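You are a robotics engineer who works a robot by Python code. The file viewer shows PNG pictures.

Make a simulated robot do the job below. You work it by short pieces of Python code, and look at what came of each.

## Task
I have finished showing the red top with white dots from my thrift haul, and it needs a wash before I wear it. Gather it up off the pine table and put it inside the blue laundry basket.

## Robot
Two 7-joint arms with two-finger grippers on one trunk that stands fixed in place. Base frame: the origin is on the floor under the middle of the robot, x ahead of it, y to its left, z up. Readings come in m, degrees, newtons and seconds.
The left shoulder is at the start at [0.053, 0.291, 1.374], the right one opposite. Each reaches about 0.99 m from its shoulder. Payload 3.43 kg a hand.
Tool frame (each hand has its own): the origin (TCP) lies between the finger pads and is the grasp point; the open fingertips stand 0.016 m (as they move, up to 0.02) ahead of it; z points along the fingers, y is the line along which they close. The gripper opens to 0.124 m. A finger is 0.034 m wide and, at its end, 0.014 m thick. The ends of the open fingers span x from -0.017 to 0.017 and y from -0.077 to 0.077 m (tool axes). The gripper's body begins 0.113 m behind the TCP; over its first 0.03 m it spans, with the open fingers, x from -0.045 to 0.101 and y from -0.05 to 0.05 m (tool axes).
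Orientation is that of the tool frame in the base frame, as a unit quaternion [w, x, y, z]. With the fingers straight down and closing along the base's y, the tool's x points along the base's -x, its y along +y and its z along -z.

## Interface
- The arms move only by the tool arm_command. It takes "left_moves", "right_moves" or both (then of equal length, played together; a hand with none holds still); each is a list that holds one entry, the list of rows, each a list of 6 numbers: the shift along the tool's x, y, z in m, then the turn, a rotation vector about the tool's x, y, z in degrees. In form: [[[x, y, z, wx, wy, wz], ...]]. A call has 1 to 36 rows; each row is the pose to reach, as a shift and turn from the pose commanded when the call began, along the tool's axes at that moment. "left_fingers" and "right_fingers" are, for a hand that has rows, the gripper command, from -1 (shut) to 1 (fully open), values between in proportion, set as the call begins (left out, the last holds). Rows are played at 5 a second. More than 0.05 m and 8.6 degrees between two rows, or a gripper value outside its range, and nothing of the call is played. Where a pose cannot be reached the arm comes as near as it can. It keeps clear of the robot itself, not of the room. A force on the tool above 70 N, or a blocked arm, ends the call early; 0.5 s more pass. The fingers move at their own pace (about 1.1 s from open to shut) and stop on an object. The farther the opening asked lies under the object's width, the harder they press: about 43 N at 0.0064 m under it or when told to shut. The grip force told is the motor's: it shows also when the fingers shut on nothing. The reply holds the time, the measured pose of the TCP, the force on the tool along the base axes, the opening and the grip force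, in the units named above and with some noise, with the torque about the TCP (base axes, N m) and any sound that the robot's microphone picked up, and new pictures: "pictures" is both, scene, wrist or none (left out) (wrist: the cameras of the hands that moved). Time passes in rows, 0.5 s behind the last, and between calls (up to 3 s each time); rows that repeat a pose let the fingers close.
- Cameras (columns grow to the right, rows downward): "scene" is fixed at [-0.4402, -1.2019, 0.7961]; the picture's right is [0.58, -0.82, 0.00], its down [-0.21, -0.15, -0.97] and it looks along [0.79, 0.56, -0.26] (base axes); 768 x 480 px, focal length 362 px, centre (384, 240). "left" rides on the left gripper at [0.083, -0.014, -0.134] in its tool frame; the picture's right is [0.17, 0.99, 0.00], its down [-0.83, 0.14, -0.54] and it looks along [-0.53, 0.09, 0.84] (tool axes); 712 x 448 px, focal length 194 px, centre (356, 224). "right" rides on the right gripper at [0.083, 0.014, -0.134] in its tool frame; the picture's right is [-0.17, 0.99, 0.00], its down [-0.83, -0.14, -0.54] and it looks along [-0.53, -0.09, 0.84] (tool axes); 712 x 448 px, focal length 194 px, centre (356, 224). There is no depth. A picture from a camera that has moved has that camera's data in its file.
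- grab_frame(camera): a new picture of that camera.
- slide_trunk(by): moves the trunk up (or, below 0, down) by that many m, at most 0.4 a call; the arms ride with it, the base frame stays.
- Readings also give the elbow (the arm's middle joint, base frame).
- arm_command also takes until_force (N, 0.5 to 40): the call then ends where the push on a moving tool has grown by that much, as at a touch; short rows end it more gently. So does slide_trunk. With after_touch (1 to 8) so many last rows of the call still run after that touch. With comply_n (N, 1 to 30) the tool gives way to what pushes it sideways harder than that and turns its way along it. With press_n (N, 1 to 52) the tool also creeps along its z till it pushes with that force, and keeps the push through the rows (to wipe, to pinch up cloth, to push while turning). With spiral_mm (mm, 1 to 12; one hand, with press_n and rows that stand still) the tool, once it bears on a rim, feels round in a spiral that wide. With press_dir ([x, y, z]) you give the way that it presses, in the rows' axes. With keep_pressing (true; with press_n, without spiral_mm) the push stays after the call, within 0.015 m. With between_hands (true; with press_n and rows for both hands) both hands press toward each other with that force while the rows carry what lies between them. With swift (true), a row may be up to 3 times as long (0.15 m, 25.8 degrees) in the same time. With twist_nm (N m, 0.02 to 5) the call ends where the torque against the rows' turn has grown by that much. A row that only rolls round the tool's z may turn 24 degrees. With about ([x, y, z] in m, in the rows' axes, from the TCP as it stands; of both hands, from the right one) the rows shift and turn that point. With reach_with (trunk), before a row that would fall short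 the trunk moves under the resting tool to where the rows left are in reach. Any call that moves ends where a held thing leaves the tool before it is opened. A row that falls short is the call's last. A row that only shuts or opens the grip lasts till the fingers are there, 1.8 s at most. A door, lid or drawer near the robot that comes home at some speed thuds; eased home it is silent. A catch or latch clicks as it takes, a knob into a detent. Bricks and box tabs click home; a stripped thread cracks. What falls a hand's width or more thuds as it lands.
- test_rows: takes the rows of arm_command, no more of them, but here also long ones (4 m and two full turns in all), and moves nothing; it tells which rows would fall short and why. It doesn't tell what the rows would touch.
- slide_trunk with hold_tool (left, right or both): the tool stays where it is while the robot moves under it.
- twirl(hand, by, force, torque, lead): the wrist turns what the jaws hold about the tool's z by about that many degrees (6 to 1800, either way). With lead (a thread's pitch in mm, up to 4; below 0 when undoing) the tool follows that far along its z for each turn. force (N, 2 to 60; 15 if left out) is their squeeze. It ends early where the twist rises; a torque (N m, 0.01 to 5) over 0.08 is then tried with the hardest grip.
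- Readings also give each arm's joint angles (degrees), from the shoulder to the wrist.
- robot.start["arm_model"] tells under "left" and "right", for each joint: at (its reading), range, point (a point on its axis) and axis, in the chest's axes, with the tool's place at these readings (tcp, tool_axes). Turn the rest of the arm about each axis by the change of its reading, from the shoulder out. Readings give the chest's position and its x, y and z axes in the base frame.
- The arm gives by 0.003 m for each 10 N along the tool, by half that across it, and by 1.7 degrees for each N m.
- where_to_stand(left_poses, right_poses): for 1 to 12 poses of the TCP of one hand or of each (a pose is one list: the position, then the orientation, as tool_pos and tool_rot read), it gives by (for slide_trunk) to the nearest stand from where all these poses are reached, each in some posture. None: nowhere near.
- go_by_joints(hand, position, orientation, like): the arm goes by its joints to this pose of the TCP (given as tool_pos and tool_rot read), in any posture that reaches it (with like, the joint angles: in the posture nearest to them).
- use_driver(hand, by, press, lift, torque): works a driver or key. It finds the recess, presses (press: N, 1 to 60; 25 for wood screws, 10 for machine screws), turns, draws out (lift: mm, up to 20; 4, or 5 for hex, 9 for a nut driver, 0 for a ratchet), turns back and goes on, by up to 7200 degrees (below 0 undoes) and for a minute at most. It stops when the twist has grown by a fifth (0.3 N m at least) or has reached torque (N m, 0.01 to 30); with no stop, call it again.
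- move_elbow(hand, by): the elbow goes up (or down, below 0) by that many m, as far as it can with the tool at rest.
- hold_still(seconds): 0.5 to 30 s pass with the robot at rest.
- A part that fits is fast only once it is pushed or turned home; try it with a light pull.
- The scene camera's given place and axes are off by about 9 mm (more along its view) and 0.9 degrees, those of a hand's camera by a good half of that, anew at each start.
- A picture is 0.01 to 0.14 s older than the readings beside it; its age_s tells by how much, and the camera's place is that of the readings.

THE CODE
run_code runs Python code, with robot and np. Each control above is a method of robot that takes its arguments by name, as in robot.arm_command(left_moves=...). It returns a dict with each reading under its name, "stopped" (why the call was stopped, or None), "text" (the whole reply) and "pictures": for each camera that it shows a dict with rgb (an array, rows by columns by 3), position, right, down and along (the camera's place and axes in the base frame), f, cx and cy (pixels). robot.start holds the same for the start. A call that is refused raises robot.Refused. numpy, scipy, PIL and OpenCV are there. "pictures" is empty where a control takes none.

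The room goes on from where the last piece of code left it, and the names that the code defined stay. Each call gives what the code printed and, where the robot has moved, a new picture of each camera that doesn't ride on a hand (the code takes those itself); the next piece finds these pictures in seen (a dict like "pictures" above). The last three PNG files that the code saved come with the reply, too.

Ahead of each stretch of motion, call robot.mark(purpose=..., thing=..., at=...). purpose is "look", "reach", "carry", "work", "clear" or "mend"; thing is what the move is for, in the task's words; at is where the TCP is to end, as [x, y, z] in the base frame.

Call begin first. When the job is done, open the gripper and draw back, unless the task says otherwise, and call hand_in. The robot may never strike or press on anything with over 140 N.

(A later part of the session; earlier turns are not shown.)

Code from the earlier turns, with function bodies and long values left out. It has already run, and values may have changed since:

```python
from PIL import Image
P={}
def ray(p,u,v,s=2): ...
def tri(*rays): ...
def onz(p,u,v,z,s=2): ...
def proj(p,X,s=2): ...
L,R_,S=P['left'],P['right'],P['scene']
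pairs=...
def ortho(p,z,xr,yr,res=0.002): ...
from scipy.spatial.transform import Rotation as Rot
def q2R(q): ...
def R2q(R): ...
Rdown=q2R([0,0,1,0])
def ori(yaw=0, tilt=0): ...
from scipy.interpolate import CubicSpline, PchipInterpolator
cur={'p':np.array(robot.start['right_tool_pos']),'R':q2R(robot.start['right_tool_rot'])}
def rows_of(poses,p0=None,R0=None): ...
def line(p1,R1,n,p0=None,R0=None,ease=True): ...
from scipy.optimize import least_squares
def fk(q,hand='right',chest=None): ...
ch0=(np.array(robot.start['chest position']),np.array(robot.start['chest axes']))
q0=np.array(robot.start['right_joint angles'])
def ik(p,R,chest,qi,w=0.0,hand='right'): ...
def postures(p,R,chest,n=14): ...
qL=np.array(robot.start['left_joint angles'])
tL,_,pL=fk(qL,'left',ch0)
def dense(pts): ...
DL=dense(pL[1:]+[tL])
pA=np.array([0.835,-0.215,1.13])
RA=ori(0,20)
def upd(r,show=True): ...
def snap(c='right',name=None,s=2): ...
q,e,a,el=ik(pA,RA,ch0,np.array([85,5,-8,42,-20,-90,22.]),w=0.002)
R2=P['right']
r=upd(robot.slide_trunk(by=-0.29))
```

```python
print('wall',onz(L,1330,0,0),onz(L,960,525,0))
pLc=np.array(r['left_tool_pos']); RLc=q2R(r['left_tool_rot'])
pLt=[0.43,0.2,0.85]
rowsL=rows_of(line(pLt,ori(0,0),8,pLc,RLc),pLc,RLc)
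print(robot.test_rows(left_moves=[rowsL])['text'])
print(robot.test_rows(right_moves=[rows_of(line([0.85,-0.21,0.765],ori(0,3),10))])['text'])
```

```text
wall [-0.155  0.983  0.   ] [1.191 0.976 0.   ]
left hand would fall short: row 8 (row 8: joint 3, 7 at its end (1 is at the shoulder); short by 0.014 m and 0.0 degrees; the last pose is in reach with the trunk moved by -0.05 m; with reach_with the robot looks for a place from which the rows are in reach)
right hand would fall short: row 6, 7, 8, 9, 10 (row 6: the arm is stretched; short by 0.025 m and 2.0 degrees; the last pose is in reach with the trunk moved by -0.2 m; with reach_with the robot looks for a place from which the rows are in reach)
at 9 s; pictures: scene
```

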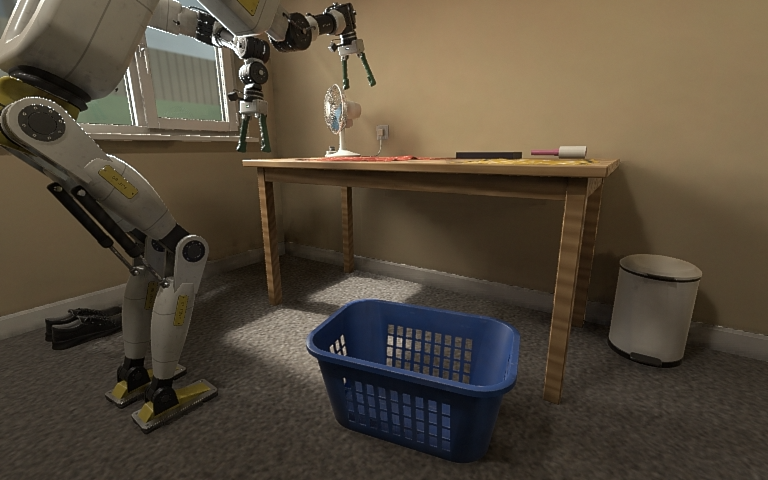

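```python
qL=np.array(r['left_joint angles'])
def chest_at(x,z,pitch):
    c,s=np.cos(np.radians(pitch)),np.sin(np.radians(pitch)); return (np.array([x,0,z]),np.array([[c,0,-s],[0,1,0],[s,0,c]]))
for pLt in ([0.43,0.2,0.82],[0.44,0.18,0.80]):
  for yaw in (0,20,40):
    q,e,a,el=ik(np.array(pLt),ori(yaw,0),cur['ch'],qL,w=0.003,hand='left'); print(pLt,yaw,q.round(0),round(e,4),el)
    q2,e,a,el=ik(np.array(pLt)-[0,0,.4],ori(yaw,0),chest_at(0.14,0.9,58),q,w=0.003,hand='left'); print('   low',q2.round(0),round(e,4),el)
    print('   ',robot.test_rows(left_moves=[rows_of(line(pLt,ori(yaw,0),8,pLc,RLc),pLc,RLc)])['text'])
```

```text
[0.43, 0.2, 0.82] 0 [ 132.   10. -145.  119.  -40.  -10. -170.] 0.0067 [0.452 0.341 1.368]
   low [ 159.   17. -139.  130.  -46.  -18. -169.] 0.0 [0.522 0.385 0.931]
    left hand would fall short: row 8 (row 8: joint 3, 7 at its end (1 is at the shoulder); short by 0.026 m and 1.0 degrees; another posture of the arm reaches the last pose; with reach_with the robot looks for a place from which the rows are in reach)
[0.43, 0.2, 0.82] 20 [ 116.   28. -119.  116.  -63.  -14. -165.] 0.0 [0.428 0.446 1.271]
   low [ 139.   30. -111.  130.  -74.  -22. -152.] 0.0 [0.493 0.459 0.82 ]
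    every row is in reach
[0.43, 0.2, 0.82] 40 [ 114.   29. -117.  116.  -65.  -15. -145.] 0.0 [0.426 0.45  1.263]
   low [ 138.   31. -109.  129.  -76.  -22. -132.] 0.0 [0.49  0.462 0.811]
    every row is in reach
[0.44, 0.18, 0.8] 0 [ 129.    7. -145.  114.  -39.   -9. -170.] 0.0064 [0.457 0.32  1.351]
   low [ 157.   13. -140.  126.  -45.  -18. -169.] 0.0 [0.529 0.359 0.918]
    left hand would fall short: row 8 (row 8: joint 3, 7 at its end (1 is at the shoulder); short by 0.021 m and 1.0 degrees; another posture of the arm reaches the last pose; with reach_with the robot looks for a place from which the rows are in reach)
[0.44, 0.18, 0.8] 20 [ 113.   24. -119.  111.  -62.  -14. -166.] 0.0 [0.436 0.423 1.256]
   low [ 136.   27. -110.  124.  -75.  -23. -154.] 0.0 [0.496 0.441 0.799]
    every row is in reach
[0.44, 0.18, 0.8] 40 [ 112.   25. -117.  111.  -64.  -15. -146.] 0.0 [0.433 0.428 1.247]
   low [ 135.   28. -109.  124.  -75.  -23. -134.] 0.0 [0.495 0.442 0.795]
    every row is in reach
at 9 s; pictures: scene
```

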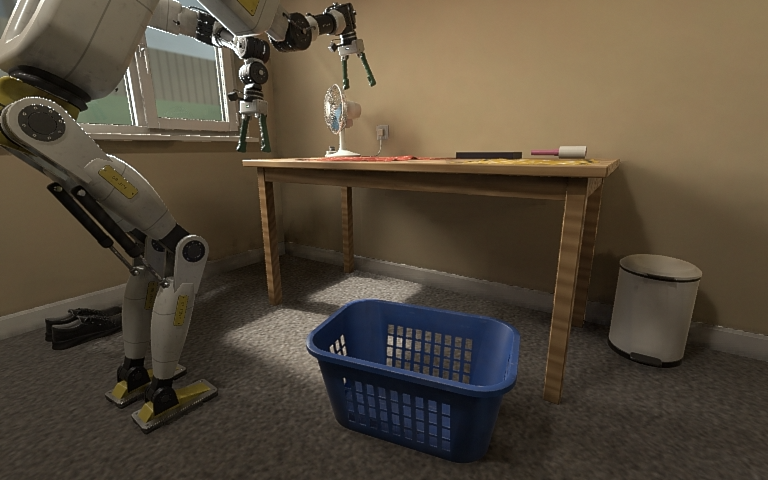

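```python
pLt=[0.42,0.17,0.79]
rowsL=rows_of(line(pLt,ori(30,0),7,pLc,RLc),pLc,RLc)
t=robot.test_rows(left_moves=[rowsL])['text']; print(t)
if 'every row' in t:
    robot.mark(purpose='clear',thing='left hand out of the way of the reach for the red top',at=pLt)
    r=upd(robot.arm_command(left_moves=[rowsL]))
    robot.mark(purpose='reach',thing='red top with white dots',at=[0.85,-0.21,0.77])
    r=upd(robot.slide_trunk(by=-0.22))
    snap()
```

```text
every row is in reach
time: 10.7
left_tool_pos: [0.4181, 0.1709, 0.7893]
left_tool_rot: [0.002, -0.262, 0.965, 0.0]
left_force: [-0.1, 0.1, 0.1]
left_wrist_torque: [-0.02, 0.02, 0.04]
left_grip_width: 0.1241
left_gripper_force: 0.1
left_joint angles: [109.8, 23.8, -117.0, 113.3, -64.6, -18.0, -152.5]
left_elbow: [0.4348, 0.4213, 1.2321]
right_tool_pos: [0.8347, -0.2148, 1.0579]
right_tool_rot: [0.173, -0.001, 0.985, 0.002]
right_force: [0.1, -0.4, -0.2]
right_wrist_torque: [-0.01, 0.01, 0.02]
right_grip_width: 0.124
right_gripper_force: 0.1
right_joint angles: [90.1, -4.5, 0.6, 55.9, -22.7, -99.5, 25.1]
right_elbow: [0.432, -0.262, 1.1503]
left joints allow a turn about the tool's z of: [20.0, -330.0]
trunk travel left (down, up): [-0.451, 0.14]
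chest position: [0.0587, -0.001, 1.3061]
chest axes: [[0.8878, 0.0001, -0.4602], [-0.0001, 1.0, 0.0], [0.4602, 0.0001, 0.8878]]
time: 13.9
left_tool_pos: [0.42, 0.1712, 0.5705]
left_tool_rot: [-0.001, -0.26, 0.966, 0.002]
left_force: [0.2, 0.1, 0.3]
left_wrist_torque: [0.04, -0.04, 0.0]
left_grip_width: 0.1241
left_gripper_force: 0.1
left_joint angles: [105.4, 27.9, -98.4, 117.2, -82.3, -27.2, -150.8]
left_elbow: [0.4407, 0.4436, 0.9345]
right_tool_pos: [0.8342, -0.2152, 0.8391]
right_tool_rot: [0.174, 0.0, 0.985, 0.003]
right_force: [0.0, 0.2, -1.0]
right_wrist_torque: [-0.02, 0.01, 0.03]
right_grip_width: 0.124
right_gripper_force: 0.2
right_joint angles: [93.6, -5.0, -3.0, 71.4, -7.6, -106.6, 12.7]
right_elbow: [0.4495, -0.2555, 0.8871]
trunk travel left (down, up): [-0.231, 0.36]
chest position: [0.1028, -0.0009, 1.094]
chest axes: [[0.7785, 0.0, -0.6276], [0.0, 1.0, 0.0], [0.6276, 0.0, 0.7785]]
at 14 s; pictures: scene, right.png
```

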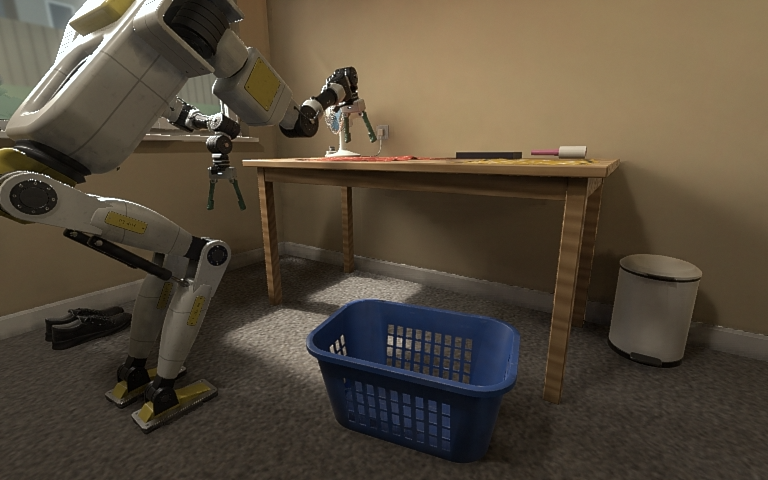

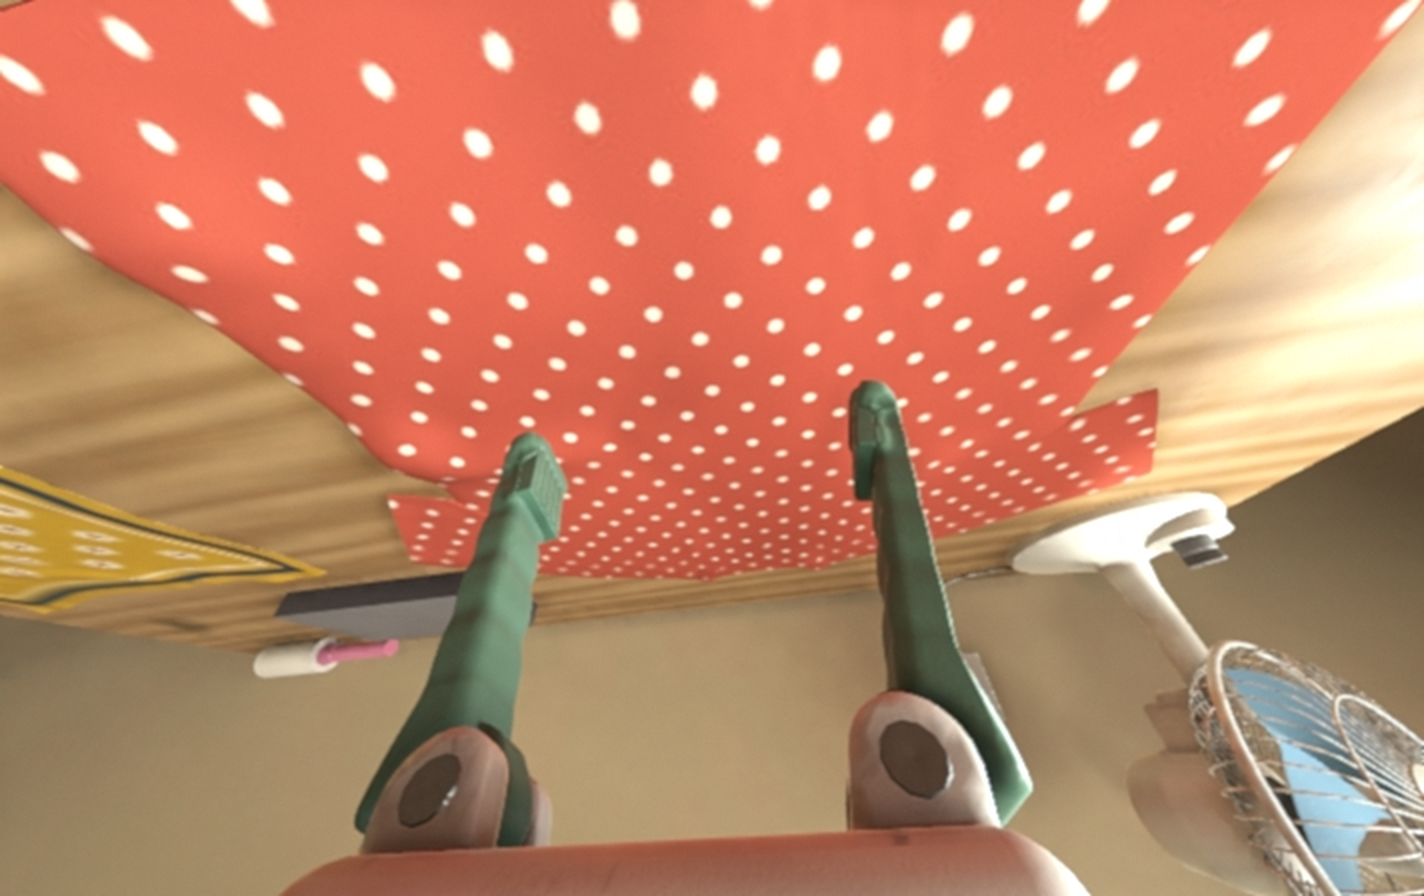

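```python
R3=P['right']
for k,b,b2 in [('slL1',(1151,472),(998,298)),('slL2',(1158,389),(970,209)),('slR1',(412,561),(491,379)),('slR2',(386,495),(489,296))]:
    print(k,tri(ray(L,*pairs[k][0]),ray(R_,*pairs[k][1]),ray(R2,*b2),ray(R3,*b)),tri(ray(R2,*b2),ray(R3,*b)))
for x,tilt in [(0.85,0),(0.86,3),(0.87,5),(0.88,8),(0.89,10)]:
    q,e,a,el=ik(np.array([x,-0.21,0.77]),ori(0,tilt),cur['ch'],cur['q'],w=0.003); print(x,tilt,q.round(0),round(e,4),el)
    ps=line([x,-0.21,0.79],ori(0,tilt),5)+[(np.array([x,-0.21,0.76]),ori(0,tilt))]
    print(robot.test_rows(right_moves=[rows_of(ps)])['text'])
```

```text
slL1 (array([1.067, 0.162, 0.761]), [0.003, 0.0037, 0.0034, 0.0011]) (array([1.071, 0.167, 0.76 ]), [0.0005, 0.0005])
slL2 (array([0.944, 0.086, 0.76 ]), [0.0019, 0.0022, 0.002, 0.0011]) (array([0.942, 0.083, 0.762]), [0.0011, 0.0011])
slR1 (array([ 1.065, -0.578,  0.757]), [0.0048, 0.0042, 0.0035, 0.0012]) (array([ 1.07 , -0.582,  0.755]), [0.0005, 0.0005])
slR2 (array([ 0.945, -0.505,  0.756]), [0.0037, 0.0024, 0.0041, 0.0026]) (array([ 0.942, -0.499,  0.757]), [0.0009, 0.0009])
0.85 0 [114.  -6.  -1.  21.  -3. -96.   9.] 0.0 [ 0.496 -0.252  1.011]
every row is in reach
0.86 3 [112.  -6.  -2.  25.  -4. -95.  10.] 0.0 [ 0.494 -0.253  0.999]
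every row is in reach
0.87 5 [113.  -6.  -2.  23.  -4. -92.  10.] 0.0 [ 0.495 -0.253  1.005]
every row is in reach
0.88 8 [111.  -6.  -3.  26.  -4. -90.  10.] 0.0 [ 0.492 -0.253  0.994]
every row is in reach
0.89 10 [112.  -5.  -3.  24.  -4. -87.  10.] 0.0 [ 0.494 -0.253  1.   ]
every row is in reach
at 14 s; pictures: scene
```

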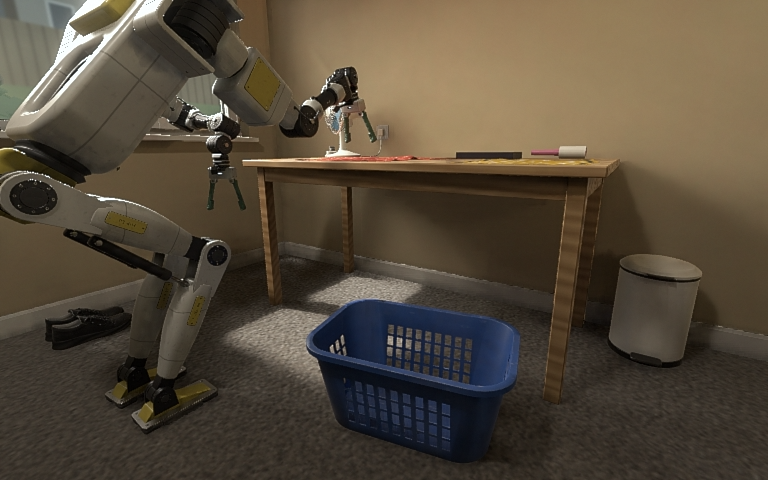

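```python
G=np.array([0.865,-0.21,0.77]); RG=ori(0,4)
robot.mark(purpose='reach',thing='red top with white dots',at=G.tolist())
r=upd(robot.arm_command(right_moves=[rows_of(line([0.865,-0.21,0.79],RG,4))]),False)
print(r['right_tool_pos'],r['right_force'])
r=upd(robot.arm_command(right_moves=[rows_of(line([0.865,-0.21,0.755],RG,10,ease=False))],until_force=4))
snap()
```

```text
[0.8645, -0.2081, 0.79] [-0.5, 0.4, 0.5]
time: 17.4
left_tool_pos: [0.42, 0.1706, 0.5716]
left_tool_rot: [-0.001, -0.26, 0.966, 0.002]
left_force: [-0.7, 0.0, -0.2]
left_wrist_torque: [0.02, 0.02, -0.01]
left_grip_width: 0.1241
left_gripper_force: 0.1
left_joint angles: [105.4, 27.8, -98.4, 117.1, -82.3, -27.2, -150.8]
left_elbow: [0.4424, 0.4435, 0.9346]
right_tool_pos: [0.8655, -0.2107, 0.7689]
right_tool_rot: [0.035, 0.0, 0.999, -0.001]
right_force: [0.1, -0.5, 2.3]
right_wrist_torque: [0.01, -0.03, -0.02]
right_grip_width: 0.124
right_gripper_force: 0.0
right_joint angles: [112.8, -5.5, -1.9, 22.4, -4.6, -92.4, 10.4]
right_elbow: [0.4947, -0.253, 1.0039]
right joints allow a turn about the tool's z of: [180.0, -200.0]
trunk travel left (down, up): [-0.232, 0.359]
chest position: [0.1028, -0.0008, 1.0939]
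chest axes: [[0.7785, -0.0001, -0.6276], [0.0, 1.0, -0.0001], [0.6276, 0.0001, 0.7785]]
stopped in row 8 (right hand): the force on the tool changed by as much as was asked; the commanded pose now lies on the row's line, as far along as the tool got
at 17 s; pictures: scene, right.png
```

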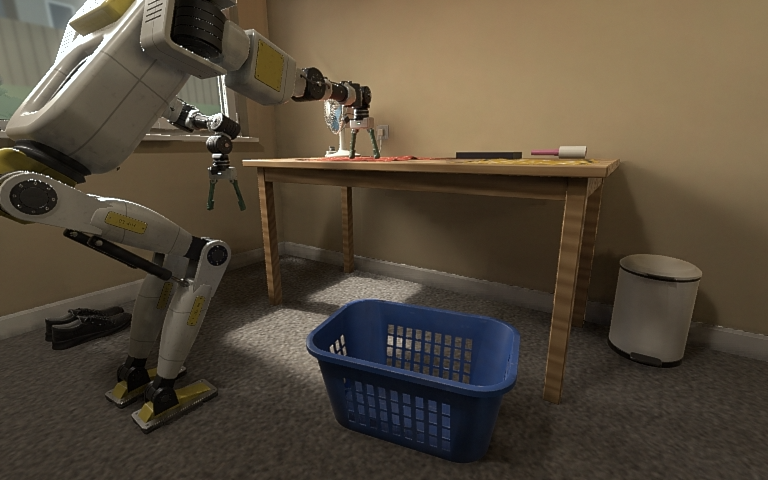

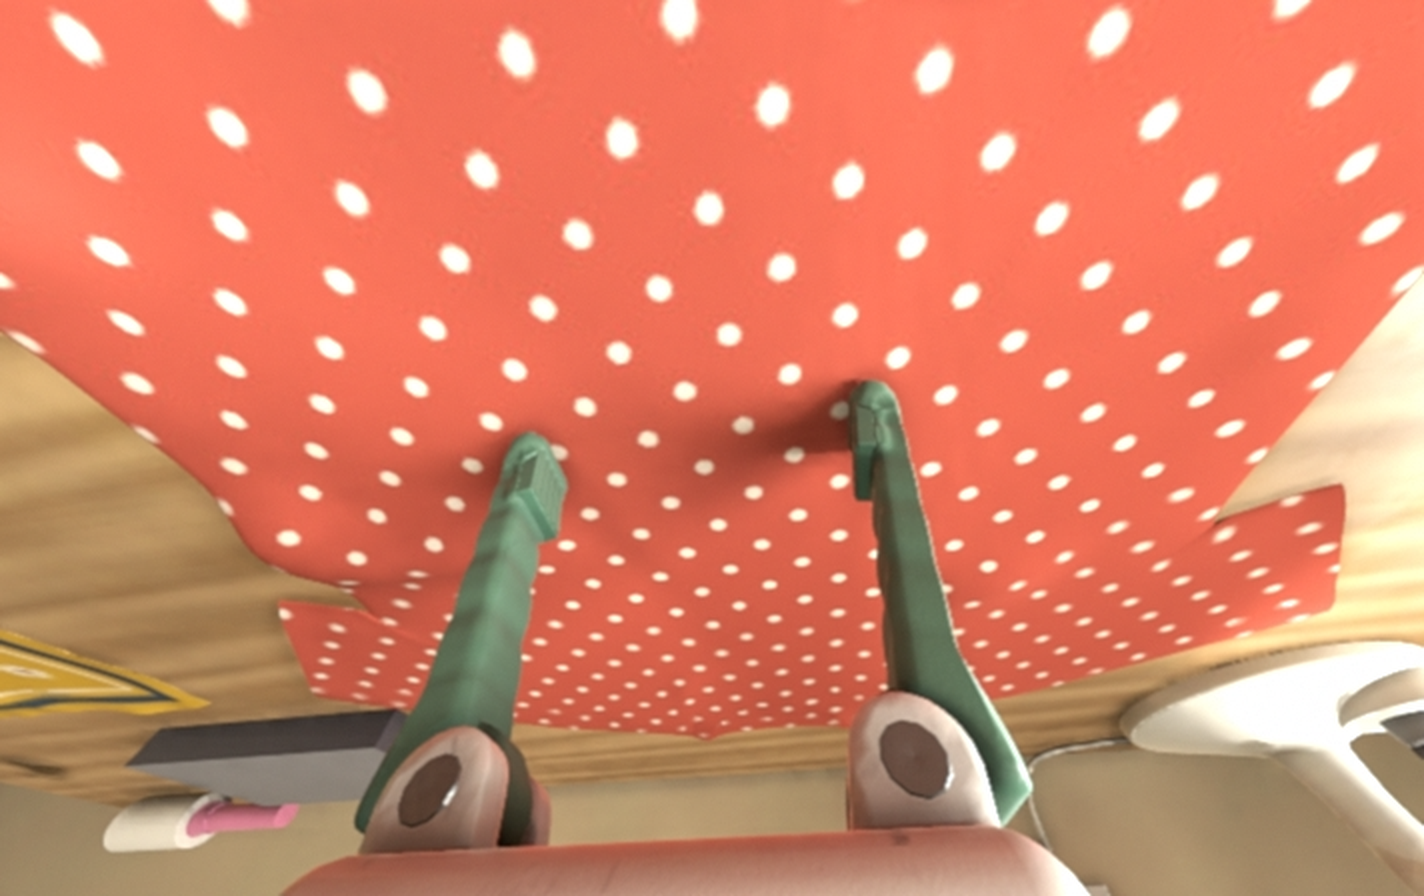

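```python
r=upd(robot.arm_command(right_moves=[[[0,0,0,0,0,0]]*7],right_fingers=-1,press_n=6))
snap()
```

```text
time: 21.7
left_tool_pos: [0.4199, 0.1706, 0.5717]
left_tool_rot: [-0.001, -0.26, 0.966, 0.002]
left_force: [0.0, 0.4, 0.4]
left_mean force: [0.02, 0.02, -0.09]
left_wrist_torque: [0.02, -0.01, -0.02]
left_grip_width: 0.1241
left_gripper_force: 0.0
left_joint angles: [105.4, 27.8, -98.4, 117.1, -82.3, -27.2, -150.8]
left_elbow: [0.4424, 0.4435, 0.9346]
right_tool_pos: [0.8648, -0.2121, 0.7696]
right_tool_rot: [0.036, 0.003, 0.999, -0.004]
right_force: [-0.3, 1.0, 5.2]
right_mean force: [-0.06, -0.22, 5.88]
right_wrist_torque: [-0.1, 0.04, -0.03]
right_grip_width: 0.0058
right_gripper_force: 25.4
right_joint angles: [112.8, -5.5, -2.2, 22.4, -4.5, -92.4, 10.6]
right_elbow: [0.4947, -0.253, 1.0039]
right joints allow a turn about the tool's z of: [180.0, -200.0]
trunk travel left (down, up): [-0.232, 0.359]
chest position: [0.1026, -0.0008, 1.0939]
chest axes: [[0.7787, -0.0001, -0.6274], [0.0, 1.0, -0.0001], [0.6274, 0.0001, 0.7787]]
at 22 s; pictures: scene, right.png
```

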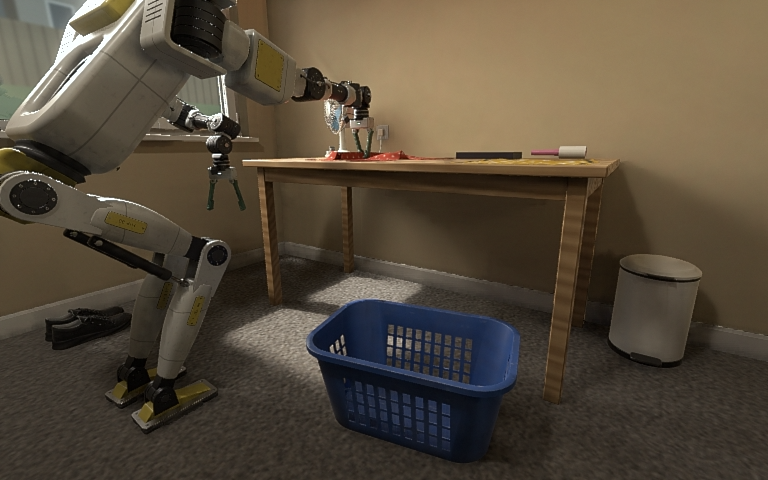

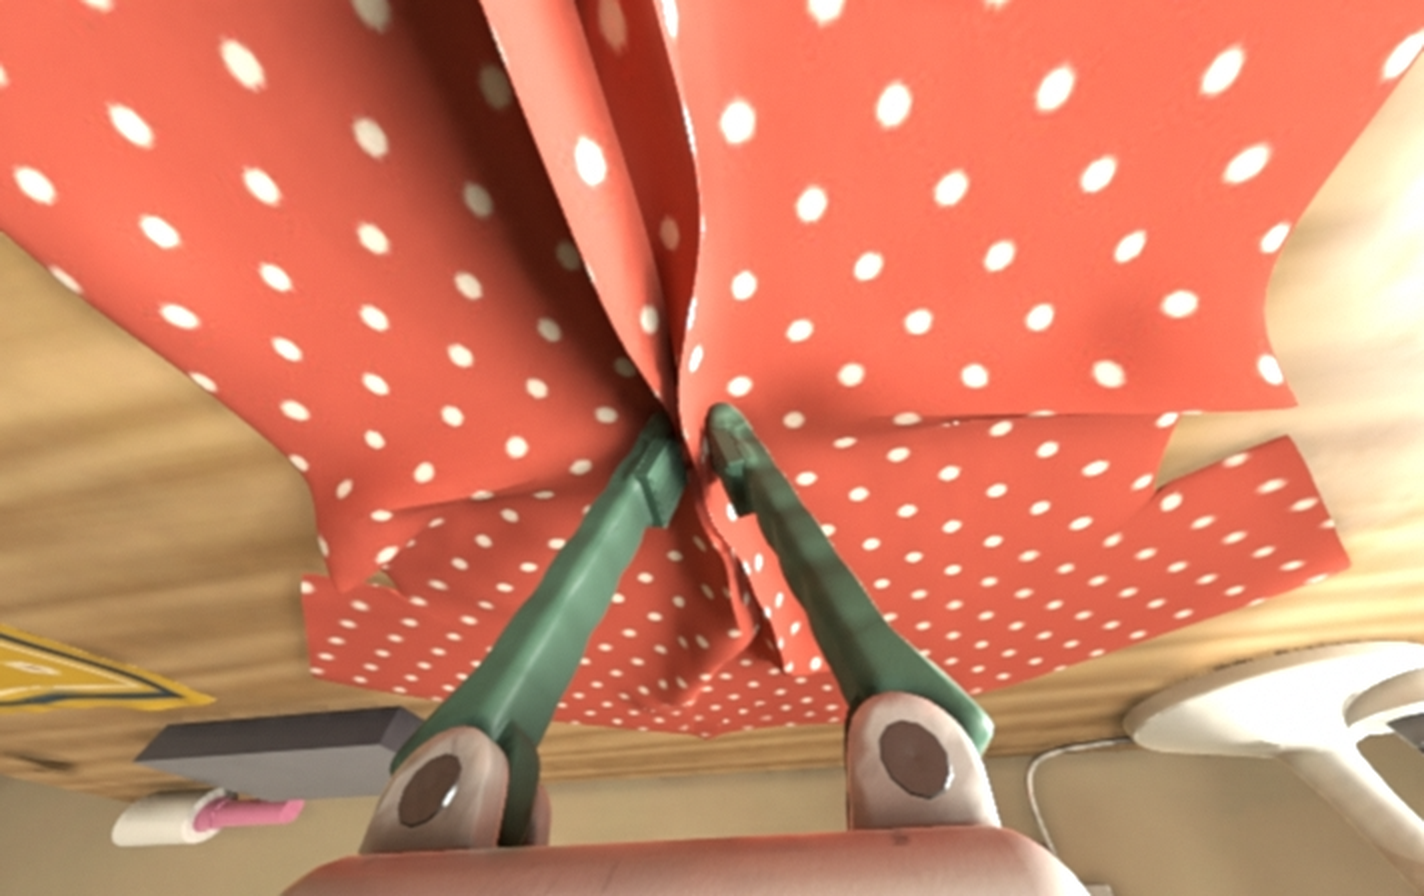

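```python
def ori2(yaw,tilt): return Rot.from_euler('z',yaw,degrees=True)*Rot.from_euler('y',-tilt,degrees=True)*Rdown
def spline(W,n):
    W=np.array(W,float); d=np.r_[0,np.cumsum(np.linalg.norm(np.diff(W[:,:3],axis=0),axis=1))]; d/=d[-1]
    f=PchipInterpolator(d,W); t=np.arange(1,n+1)/n; t=0.45*t+0.55*t*t*(3-2*t)
    return [(w[:3],ori2(w[3],w[4])) for w in f(t)]
def check(ps,ch=None,q=None,step=2):
    q=cur['q'] if q is None else q; ch=cur['ch'] if ch is None else ch
    for i,(p,R) in enumerate(ps):
        q,e,a,el=ik(p,R,ch,q,w=0.003)
        if i%step==step-1 or i==len(ps)-1: print(i,p,q.round(0),round(e,4),round(a,1),el)
    print('max step',max(np.linalg.norm(a[0]-b[0]) for a,b in zip(ps[:-1],ps[1:])),max(np.degrees((a[1].inv()*b[1]).magnitude()) for a,b in zip(ps[:-1],ps[1:])))
    return q
W1=[[*cur['p'],0,4],[0.86,-0.215,0.95,0,17],[0.84,-0.23,1.21,0,43]]
ps1=spline(W1,14); q1=check(ps1)
W2=[W1[-1],[0.70,-0.40,1.20,-13,60],[0.54,-0.58,1.10,-40,62],[0.42,-0.71,0.94,-60,48],[0.39,-0.74,0.79,-66,32]]
ps2=spline(W2,24); q2=check(ps2,q=q1)
W3=[W2[-1],[0.39,-0.74,0.55,-66,20],[0.39,-0.74,0.3,-66,20]]
q3=check(spline(W3,14),q=q2)
print(robot.test_rows(right_moves=[rows_of(ps1[1::2]+ps2[1::2]+spline(W3,8))])['text'])
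```

```text
1 [ 0.864 -0.212  0.811] [ 109.   -5.   -1.   36.   -8. -100.   13.] 0.0 0.0 [ 0.49  -0.255  0.983]
3 [ 0.863 -0.213  0.875] [ 109.   -6.   -1.   48.   -8. -107.   13.] 0.0 0.0 [ 0.489 -0.253  0.98 ]
5 [ 0.86  -0.215  0.95 ] [ 111.   -6.   -0.   56.   -9. -111.   13.] 0.0 0.0 [ 0.492 -0.252  0.991]
7 [ 0.856 -0.218  1.03 ] [ 114.   -5.   -4.   62.   -0. -113.    6.] 0.0041 0.5 [ 0.496 -0.256  1.013]
9 [ 0.85  -0.222  1.106] [ 117.   -5.   -4.   67.   -0. -113.    6.] 0.0076 1.2 [ 0.5   -0.259  1.037]
11 [ 0.844 -0.227  1.168] [ 121.   -4.   -4.   70.   -0. -113.    6.] 0.0056 1.0 [ 0.502 -0.262  1.059]
13 [ 0.84 -0.23  1.21] [ 123.   -4.   -4.   72.   -0. -113.    6.] 0.0021 0.4 [ 0.503 -0.264  1.076]
max step 0.04001849615727783 3.7332038416451385
1 [ 0.813 -0.264  1.21 ] [ 117.   -1.   -4.   85.   -0. -113.    5.] 0.0095 2.9 [ 0.501 -0.284  1.034]
3 [ 0.775 -0.31   1.208] [ 110.    3.   -3.  100.   -0. -113.    4.] 0.0123 5.0 [ 0.492 -0.313  0.988]
5 [ 0.729 -0.365  1.203] [ 104.    8.    0.  113.   -0. -113.    4.] 0.0142 6.7 [ 0.476 -0.347  0.948]
7 [ 0.678 -0.426  1.195] [  98.   14.    5.  123.   -0. -113.    4.] 0.0189 9.5 [ 0.453 -0.386  0.915]
9 [ 0.621 -0.49   1.166] [  89.   21.   10.  133.   -0. -113.    6.] 0.021 10.9 [ 0.411 -0.433  0.874]
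11 [ 0.565 -0.553  1.122] [  77.   27.   18.  139.   -0. -113.   10.] 0.0187 9.8 [ 0.351 -0.475  0.834]
13 [ 0.512 -0.611  1.074] [ 168.   90. -129.  142.   78. -113.   14.] 0.0161 6.5 [ 0.151 -0.677  1.082]
15 [ 0.461 -0.666  1.016] [ 135.   98. -103.  142.   82. -113.   14.] 0.0109 5.3 [ 0.095 -0.677  1.072]
17 [ 0.425 -0.704  0.954] [ 168.  108. -135.  140.   77. -113.   12.] 0.0068 5.1 [ 0.056 -0.664  1.001]
19 [ 0.406 -0.724  0.893] [ 168.  110. -142.  136.   82. -113.   11.] 0.0062 5.2 [ 0.047 -0.66   0.991]
21 [ 0.395 -0.736  0.835] [ 168.  113. -145.  134.   82. -113.   11.] 0.0257 7.9 [ 0.029 -0.652  0.975]
23 [ 0.39 -0.74  0.79] [ 168.  118. -145.  134.   82. -113.    9.] 0.0567 10.3 [ 0.008 -0.641  0.958]
max step 0.047868201717056004 5.252278923992247
1 [ 0.39  -0.74   0.744] [ 168.  122. -145.  134.   82. -113.    6.] 0.0923 11.5 [-0.01  -0.628  0.943]
3 [ 0.39  -0.74   0.674] [ 168.  127. -145.  134.   82. -113.    1.] 0.1463 13.0 [-0.036 -0.608  0.922]
5 [ 0.39  -0.74   0.589] [ 168.  134. -145.  133.   82. -113.   -4.] 0.2115 13.5 [-0.061 -0.583  0.902]
7 [ 0.39  -0.74   0.501] [ 168.  139. -145.  132.   82. -113.   -9.] 0.2808 12.2 [-0.082 -0.557  0.885]
9 [ 0.39  -0.74   0.416] [ 168.  144. -145.  131.   82. -113.  -14.] 0.3471 12.1 [-0.098 -0.533  0.871]
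11 [ 0.39  -0.74   0.346] [ 168.  145. -145.  129.   82. -113.  -15.] 0.4031 13.7 [-0.102 -0.528  0.869]
13 [ 0.39 -0.74  0.3 ] [ 168.  145. -145.  127.   82. -113.  -16.] 0.4417 15.0 [-0.102 -0.528  0.869]
max step 0.044428571428571484 2.333741432522281
right hand would fall short: row 5, 6, 7, 8, 9, 10, 11, 12, 13, 14, 15, 16, 17, 18, 19, 20, 21, 22, 23, 24, 25, 26, 27 (row 5: the arm would meet the robot's body; short by 0.034 m and 3.0 degrees; another posture of the arm reaches the last pose; with reach_with the robot looks for a place from which the rows are in reach)
at 22 s; pictures: scene
```

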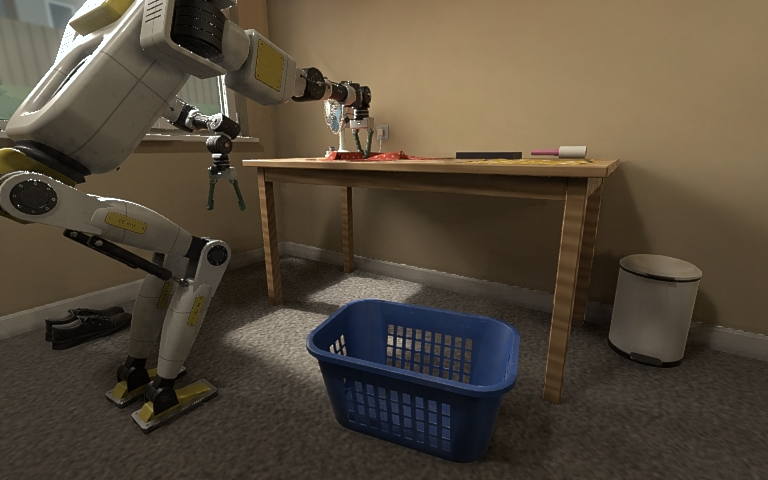

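```python
def ik2(p,ch,qi,j6=-100,j5=0,j7=8):
    def f(q):
        t,A,_=fk(q,'right',ch)
        return np.r_[(t-p)*10,np.radians(q[5]-j6),np.radians(q[4]-j5),np.radians(q[6]-j7),A[2,1]]
    s=least_squares(f,qi); t,A,pts=fk(s.x,'right',ch)
    return s.x,np.degrees(np.arctan2(-A[0,1],A[1,1])),np.degrees(np.arccos(-A[2,2])),pts[3]
q=cur['q']
for p in [[0.865,-0.212,0.85],[0.87,-0.215,0.95],[0.87,-0.22,1.1],[0.86,-0.23,1.2],[0.76,-0.42,1.2],[0.66,-0.53,1.18],[0.56,-0.63,1.1],[0.44,-0.72,0.94],[0.39,-0.75,0.79],[0.39,-0.75,0.65],[0.39,-0.75,0.5]]:
    q,yaw,tilt,el=ik2(np.array(p),cur['ch'],q); print(p,q.round(0),round(yaw),round(tilt),el)
```

```text
[0.865, -0.212, 0.85] [ 119.   -6.   -2.   23.   -0. -100.    8.] -2 3 [ 0.5   -0.25   1.045]
[0.87, -0.215, 0.95] [ 132.   -6.   -0.   12.   -0. -100.    8.] -2 5 [ 0.499 -0.251  1.133]
[0.87, -0.22, 1.1] [ 146.   -6.   -0.    7.   -0. -100.    8.] -2 14 [ 0.475 -0.253  1.224]
[0.86, -0.23, 1.2] [ 154.   -5.   -1.    6.   -0. -100.    8.] -3 21 [ 0.452 -0.257  1.273]
[0.76, -0.42, 1.2] [ 170.    8.   -9.  -22.    0. -100.    8.] -19 9 [ 0.384 -0.34   1.357]
[0.66, -0.53, 1.18] [ 179.   16.  -18.  -37.    0. -100.    8.] -32 1 [ 0.332 -0.385  1.389]
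[0.56, -0.63, 1.1] [ 181.   26.  -28.  -46.   -0. -100.    8.] -45 11 [ 0.31  -0.448  1.378]
[0.44, -0.72, 0.94] [ 174.   47.  -31.  -47.   -0. -100.    8.] -61 28 [ 0.295 -0.56   1.295]
[0.39, -0.75, 0.79] [ 148.   61.  -12.  -36.    0. -100.    8.] -68 37 [ 0.288 -0.626  1.173]
[0.39, -0.75, 0.65] [ 105.   60.   26.  -17.    0. -100.    8.] -70 38 [ 0.294 -0.633  1.037]
[0.39, -0.75, 0.5] [  68.   40.   54.   25.   -0. -100.    8.] -70 27 [ 0.27  -0.561  0.85 ]
at 22 s; pictures: none, as the robot has not moved
```

```python
def planar(p,tilt,sh):
    rad=np.hypot(p[0]-sh[0],p[1]-sh[1]); t=np.radians(tilt)
    w=np.array([rad-0.245*np.sin(t),p[2]+0.245*np.cos(t)-sh[2]]); d=np.linalg.norm(w)
    a,b=0.386,0.357
    if d>a+b-0.003: return np.nan
    return -(90+np.degrees(np.arctan2(w[1],w[0])+np.arccos((b*b+d*d-a*a)/(2*b*d)))-tilt)
print(planar(cur['p'],4,[0.118,-0.29,1.081]),planar([0.8342,-0.2152,0.8391],20,[0.118,-0.29,1.081]))
tl=[0,10,20,30,40,50,60,70,80,90]
for sh in ([0.118,-0.29,1.081],[0.077,-0.29,1.297],[0.052,-0.29,1.374]):
    print(sh,tl)
    for p in [[0.84,-0.22,1.05],[0.82,-0.23,1.17],[0.7,-0.42,1.17],[0.58,-0.57,1.13],[0.46,-0.7,0.97],[0.39,-0.75,0.79],[0.39,-0.75,0.65],[0.39,-0.75,0.5],[0.39,-0.75,0.3]]:
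        print('  ',p,np.array([planar(p,t,sh) for t in tl]).round(0))
```

```text
-88.47799493839102 -101.39367398041657
[0.118, -0.29, 1.081] [0, 10, 20, 30, 40, 50, 60, 70, 80, 90]
   [0.84, -0.22, 1.05] [  nan -114. -114. -110. -105.  -97.  -88.  -77.  -63.  -49.]
   [0.82, -0.23, 1.17] [  nan -112. -118. -117. -113. -107.  -99.  -90.  -78.  -65.]
   [0.7, -0.42, 1.17] [-143. -142. -139. -135. -130. -124. -116. -106.  -94.  -79.]
   [0.58, -0.57, 1.13] [-154. -151. -148. -143. -137. -130. -122. -111.  -97.  -81.]
   [0.46, -0.7, 0.97] [-148. -144. -139. -132. -124. -114. -101.  -86.  -68.  -49.]
   [0.39, -0.75, 0.79] [-131. -125. -118. -108.  -97.  -83.  -67.  -50.  -32.  -15.]
   [0.39, -0.75, 0.65] [-113. -106.  -97.  -86.  -73.  -58.  -42.  -26.   -9.    8.]
   [0.39, -0.75, 0.5] [-91. -83. -74. -62. -49. -34. -18.  -2.  15.  33.]
   [0.39, -0.75, 0.3] [ nan -43. -37. -26. -12.   4.  24.  nan  nan  nan]
[0.077, -0.29, 1.297] [0, 10, 20, 30, 40, 50, 60, 70, 80, 90]
   [0.84, -0.22, 1.05] [ nan -93. -93. -88. -81. -71. -59. -46. -31. -16.]
   [0.82, -0.23, 1.17] [  nan -106. -106. -101.  -95.  -86.  -76.  -63.  -49.  -34.]
   [0.7, -0.42, 1.17] [-131. -128. -123. -117. -109. -100.  -88.  -74.  -59.  -42.]
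   [0.58, -0.57, 1.13] [-138. -134. -128. -121. -112. -101.  -88.  -72.  -55.  -37.]
   [0.46, -0.7, 0.97] [-124. -118. -110. -101.  -89.  -76.  -60.  -44.  -26.   -9.]
   [0.39, -0.75, 0.79] [-100.  -93.  -84.  -73.  -60.  -46.  -30.  -14.    3.   20.]
   [0.39, -0.75, 0.65] [-78. -71. -62. -51. -38. -23.  -7.  10.  28.  49.]
   [0.39, -0.75, 0.5] [ nan  nan -27. -18.  -5.  13.  nan  nan  nan  nan]
   [0.39, -0.75, 0.3] [nan nan nan nan nan nan nan nan nan nan]
[0.052, -0.29, 1.374] [0, 10, 20, 30, 40, 50, 60, 70, 80, 90]
   [0.84, -0.22, 1.05] [ nan  nan -79. -76. -68. -59. -47. -33. -18.  -2.]
   [0.82, -0.23, 1.17] [ nan -95. -96. -91. -84. -75. -64. -51. -37. -21.]
   [0.7, -0.42, 1.17] [-122. -118. -113. -107.  -98.  -87.  -75.  -60.  -45.  -28.]
   [0.58, -0.57, 1.13] [-128. -123. -117. -109.  -99.  -87.  -73.  -57.  -41.  -23.]
   [0.46, -0.7, 0.97] [-112. -106.  -98.  -88.  -76.  -62.  -47.  -31.  -14.    3.]
   [0.39, -0.75, 0.79] [-87. -81. -72. -61. -48. -33. -18.  -1.  16.  34.]
   [0.39, -0.75, 0.65] [ nan -54. -47. -36. -23.  -8.   9.  29.  nan  nan]
   [0.39, -0.75, 0.5] [nan nan nan nan nan nan nan nan nan nan]
   [0.39, -0.75, 0.3] [nan nan nan nan nan nan nan nan nan nan]
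at 22 s; pictures: none, as the robot has not moved
```

```python
ps=line([0.855,-0.215,0.91],ori2(0,22),6)
check(ps)
t=robot.test_rows(right_moves=[rows_of(ps)])['text']; print(t)
if 'every row' in t:
    robot.mark(purpose='carry',thing='red top with white dots',at=[0.39,-0.74,0.22])
    r=upd(robot.arm_command(right_moves=[rows_of(ps)]),False)
    print(r['right_tool_pos'],r['right_force'],r['right_grip_width'],r['right_gripper_force'],r['stopped'])
    if r['stopped'] is None and r['right_grip_width']>0.001:
        r=upd(robot.slide_trunk(by=0.27))
    snap(); snap('scene')
```

```text
1 [ 0.862 -0.213  0.811] [ 105.   -5.   -3.   45.   -6. -102.   12.] 0.0 0.0 [ 0.482 -0.255  0.956]
3 [ 0.858 -0.214  0.868] [ 102.   -5.   -3.   59.   -6. -106.   12.] 0.0 0.0 [ 0.475 -0.255  0.938]
5 [ 0.855 -0.215  0.91 ] [ 102.   -5.   -3.   67.   -7. -108.   12.] 0.0 0.0 [ 0.473 -0.255  0.934]
max step 0.028675672154726925 3.6425224647518806
every row is in reach
[0.8561, -0.2157, 0.9061] [0.7, -3.1, 1.5] 0.0057 42.1 None
time: 27.3
left_tool_pos: [0.4213, 0.1718, 0.8398]
left_tool_rot: [-0.002, -0.261, 0.965, 0.002]
left_force: [-0.5, -0.7, 0.1]
left_wrist_torque: [0.01, 0.01, -0.03]
left_grip_width: 0.1241
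left_gripper_force: 0.1
left_joint angles: [88.5, 27.6, -93.0, 107.4, -82.6, -24.3, -161.1]
left_elbow: [0.3852, 0.4425, 1.2041]
right_tool_pos: [0.8564, -0.2141, 1.1756]
right_tool_rot: [0.192, -0.003, 0.981, 0.002]
right_force: [1.3, 0.1, 0.4]
right_wrist_torque: [-0.03, 0.12, 0.0]
right_grip_width: 0.0053
right_gripper_force: 42.8
right_joint angles: [95.0, -4.9, -3.4, 45.2, -2.5, -95.8, 8.1]
right_elbow: [0.436, -0.2557, 1.2652]
trunk travel left (down, up): [-0.502, 0.089]
chest position: [0.0427, -0.0006, 1.3569]
chest axes: [[0.9238, -0.0001, -0.383], [0.0, 1.0, -0.0003], [0.383, 0.0003, 0.9238]]
at 28 s; pictures: scene, right.png, scene.png
```

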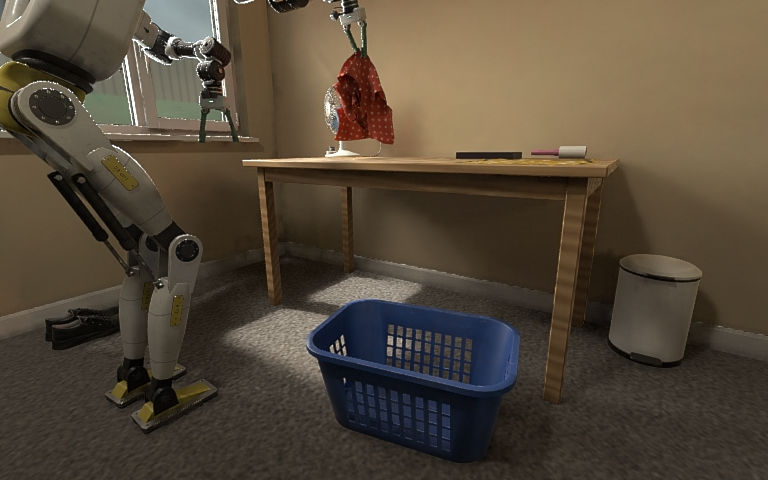

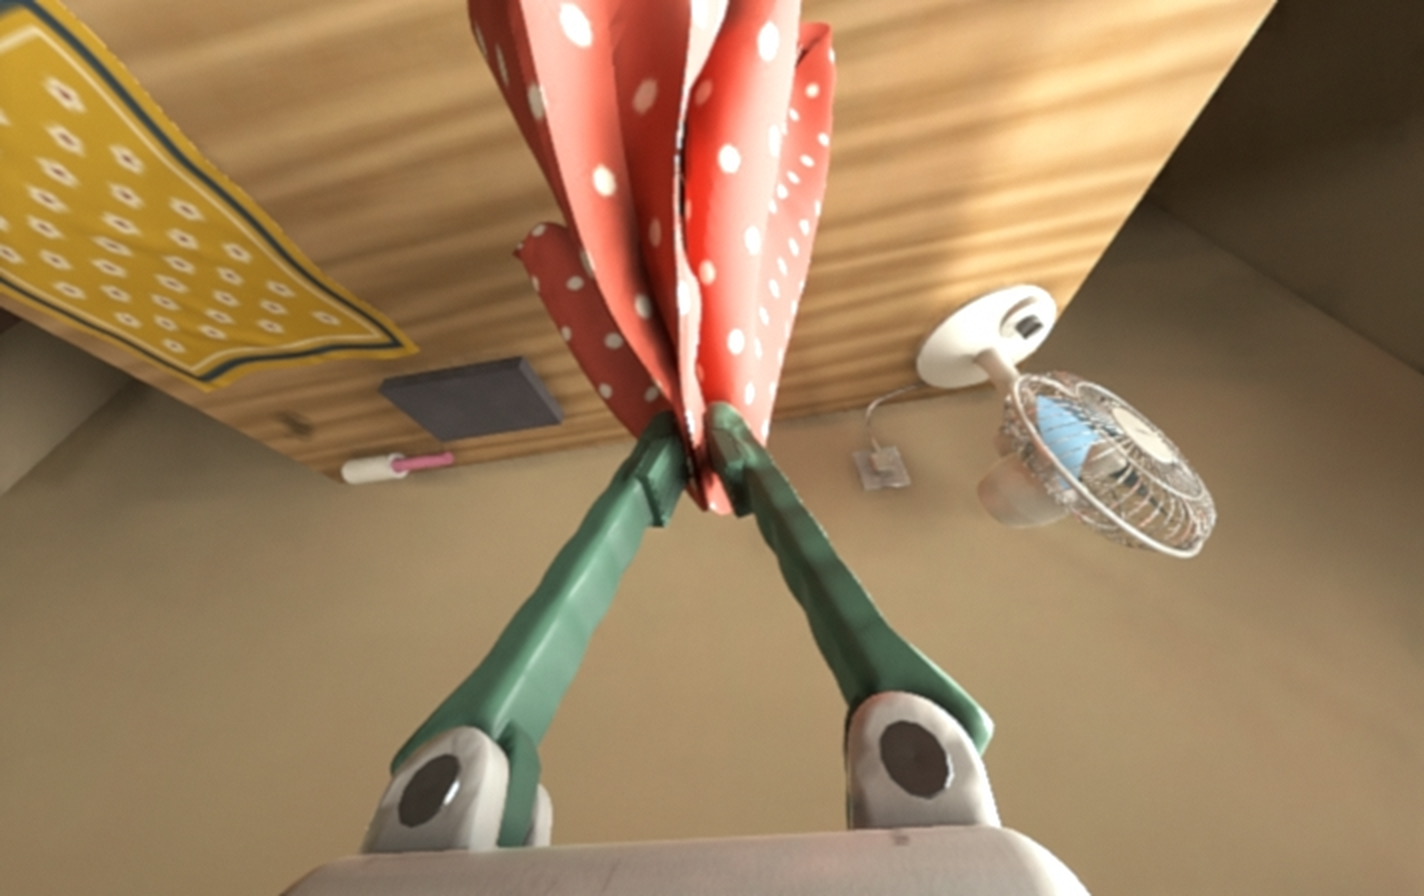

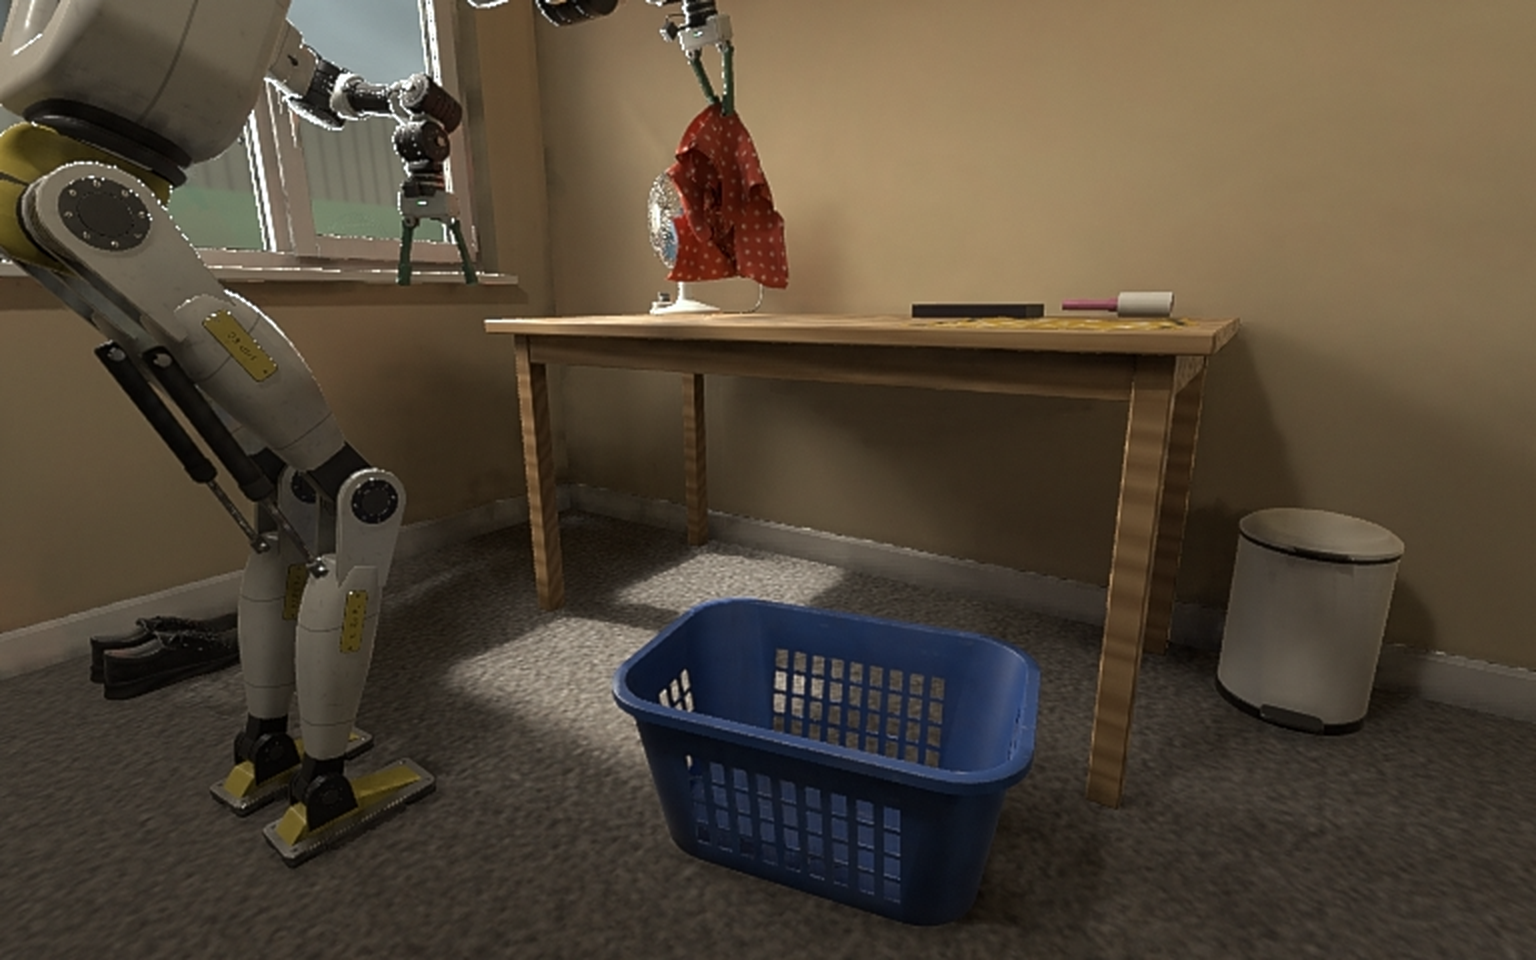

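```python
W2=[[*cur['p'],0,22],[0.71,-0.40,1.165,-11,40],[0.56,-0.57,1.11,-31,42],[0.43,-0.70,0.96,-50,30],[0.39,-0.74,0.72,-58,14]]
ps=spline(W2,24); check(ps)
t=robot.test_rows(right_moves=[rows_of(ps)])['text']; print(t)
if 'every row' in t:
    r=upd(robot.arm_command(right_moves=[rows_of(ps)]))
    snap(); snap('left'); snap('scene')
```

```text
1 [ 0.828 -0.251  1.175] [  85.   -2.   -3.   65.   -3. -101.    8.] 0.0 0.0 [ 0.418 -0.276  1.202]
3 [ 0.789 -0.302  1.173] [  75.    1.   -1.   84.   -3. -103.    7.] 0.0 0.0 [ 0.387 -0.3    1.143]
5 [ 0.74  -0.364  1.168] [  66.    5.    4.   99.   -4. -105.    6.] 0.0 0.0 [ 0.35  -0.325  1.096]
7 [ 0.683 -0.432  1.16 ] [  59.    8.   10.  110.   -3. -107.    4.] 0.0 0.0 [ 0.315 -0.348  1.064]
9 [ 0.619 -0.506  1.139] [  51.   11.   18.  118.   -2. -107.    4.] 0.0 0.0 [ 0.269 -0.375  1.035]
11 [ 0.556 -0.574  1.108] [  43.   13.   26.  123.   -0. -105.    4.] 0.0 0.0 [ 0.216 -0.393  1.01 ]
13 [ 0.492 -0.639  1.055] [  35.   13.   35.  122.    2. -102.    3.] 0.0 0.0 [ 0.169 -0.398  0.994]
15 [ 0.44  -0.69   0.985] [ 31.  13.  43. 116.   4. -99.   2.] 0.0 0.0 [ 0.14  -0.396  0.986]
17 [ 0.416 -0.714  0.913] [ 29.  12.  46. 107.   5. -94.   2.] 0.0 0.0 [ 0.127 -0.392  0.982]
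19 [ 0.4   -0.73   0.839] [ 29.  11.  49.  96.   5. -87.   2.] 0.0 0.0 [ 0.127 -0.39   0.982]
21 [ 0.392 -0.738  0.772] [ 31.  12.  50.  84.   5. -81.   2.] 0.0 0.0 [ 0.135 -0.395  0.985]
23 [ 0.39 -0.74  0.72] [ 33.  13.  51.  73.   4. -76.   2.] 0.0 0.0 [ 0.146 -0.405  0.99 ]
max step 0.05443335825856893 5.242728397715515
every row is in reach
Traceback (most recent call last):
  File "code21", line 6, in <module>
    r=upd(robot.arm_command(right_moves=[rows_of(ps)]))
          ~~~~~~~~~~~~~~~~~^^^^^^^^^^^^^^^^^^^^^^^^^^^
Refused: row 10 steps farther than a row can; nothing moved
at 31 s; pictures: scene
```

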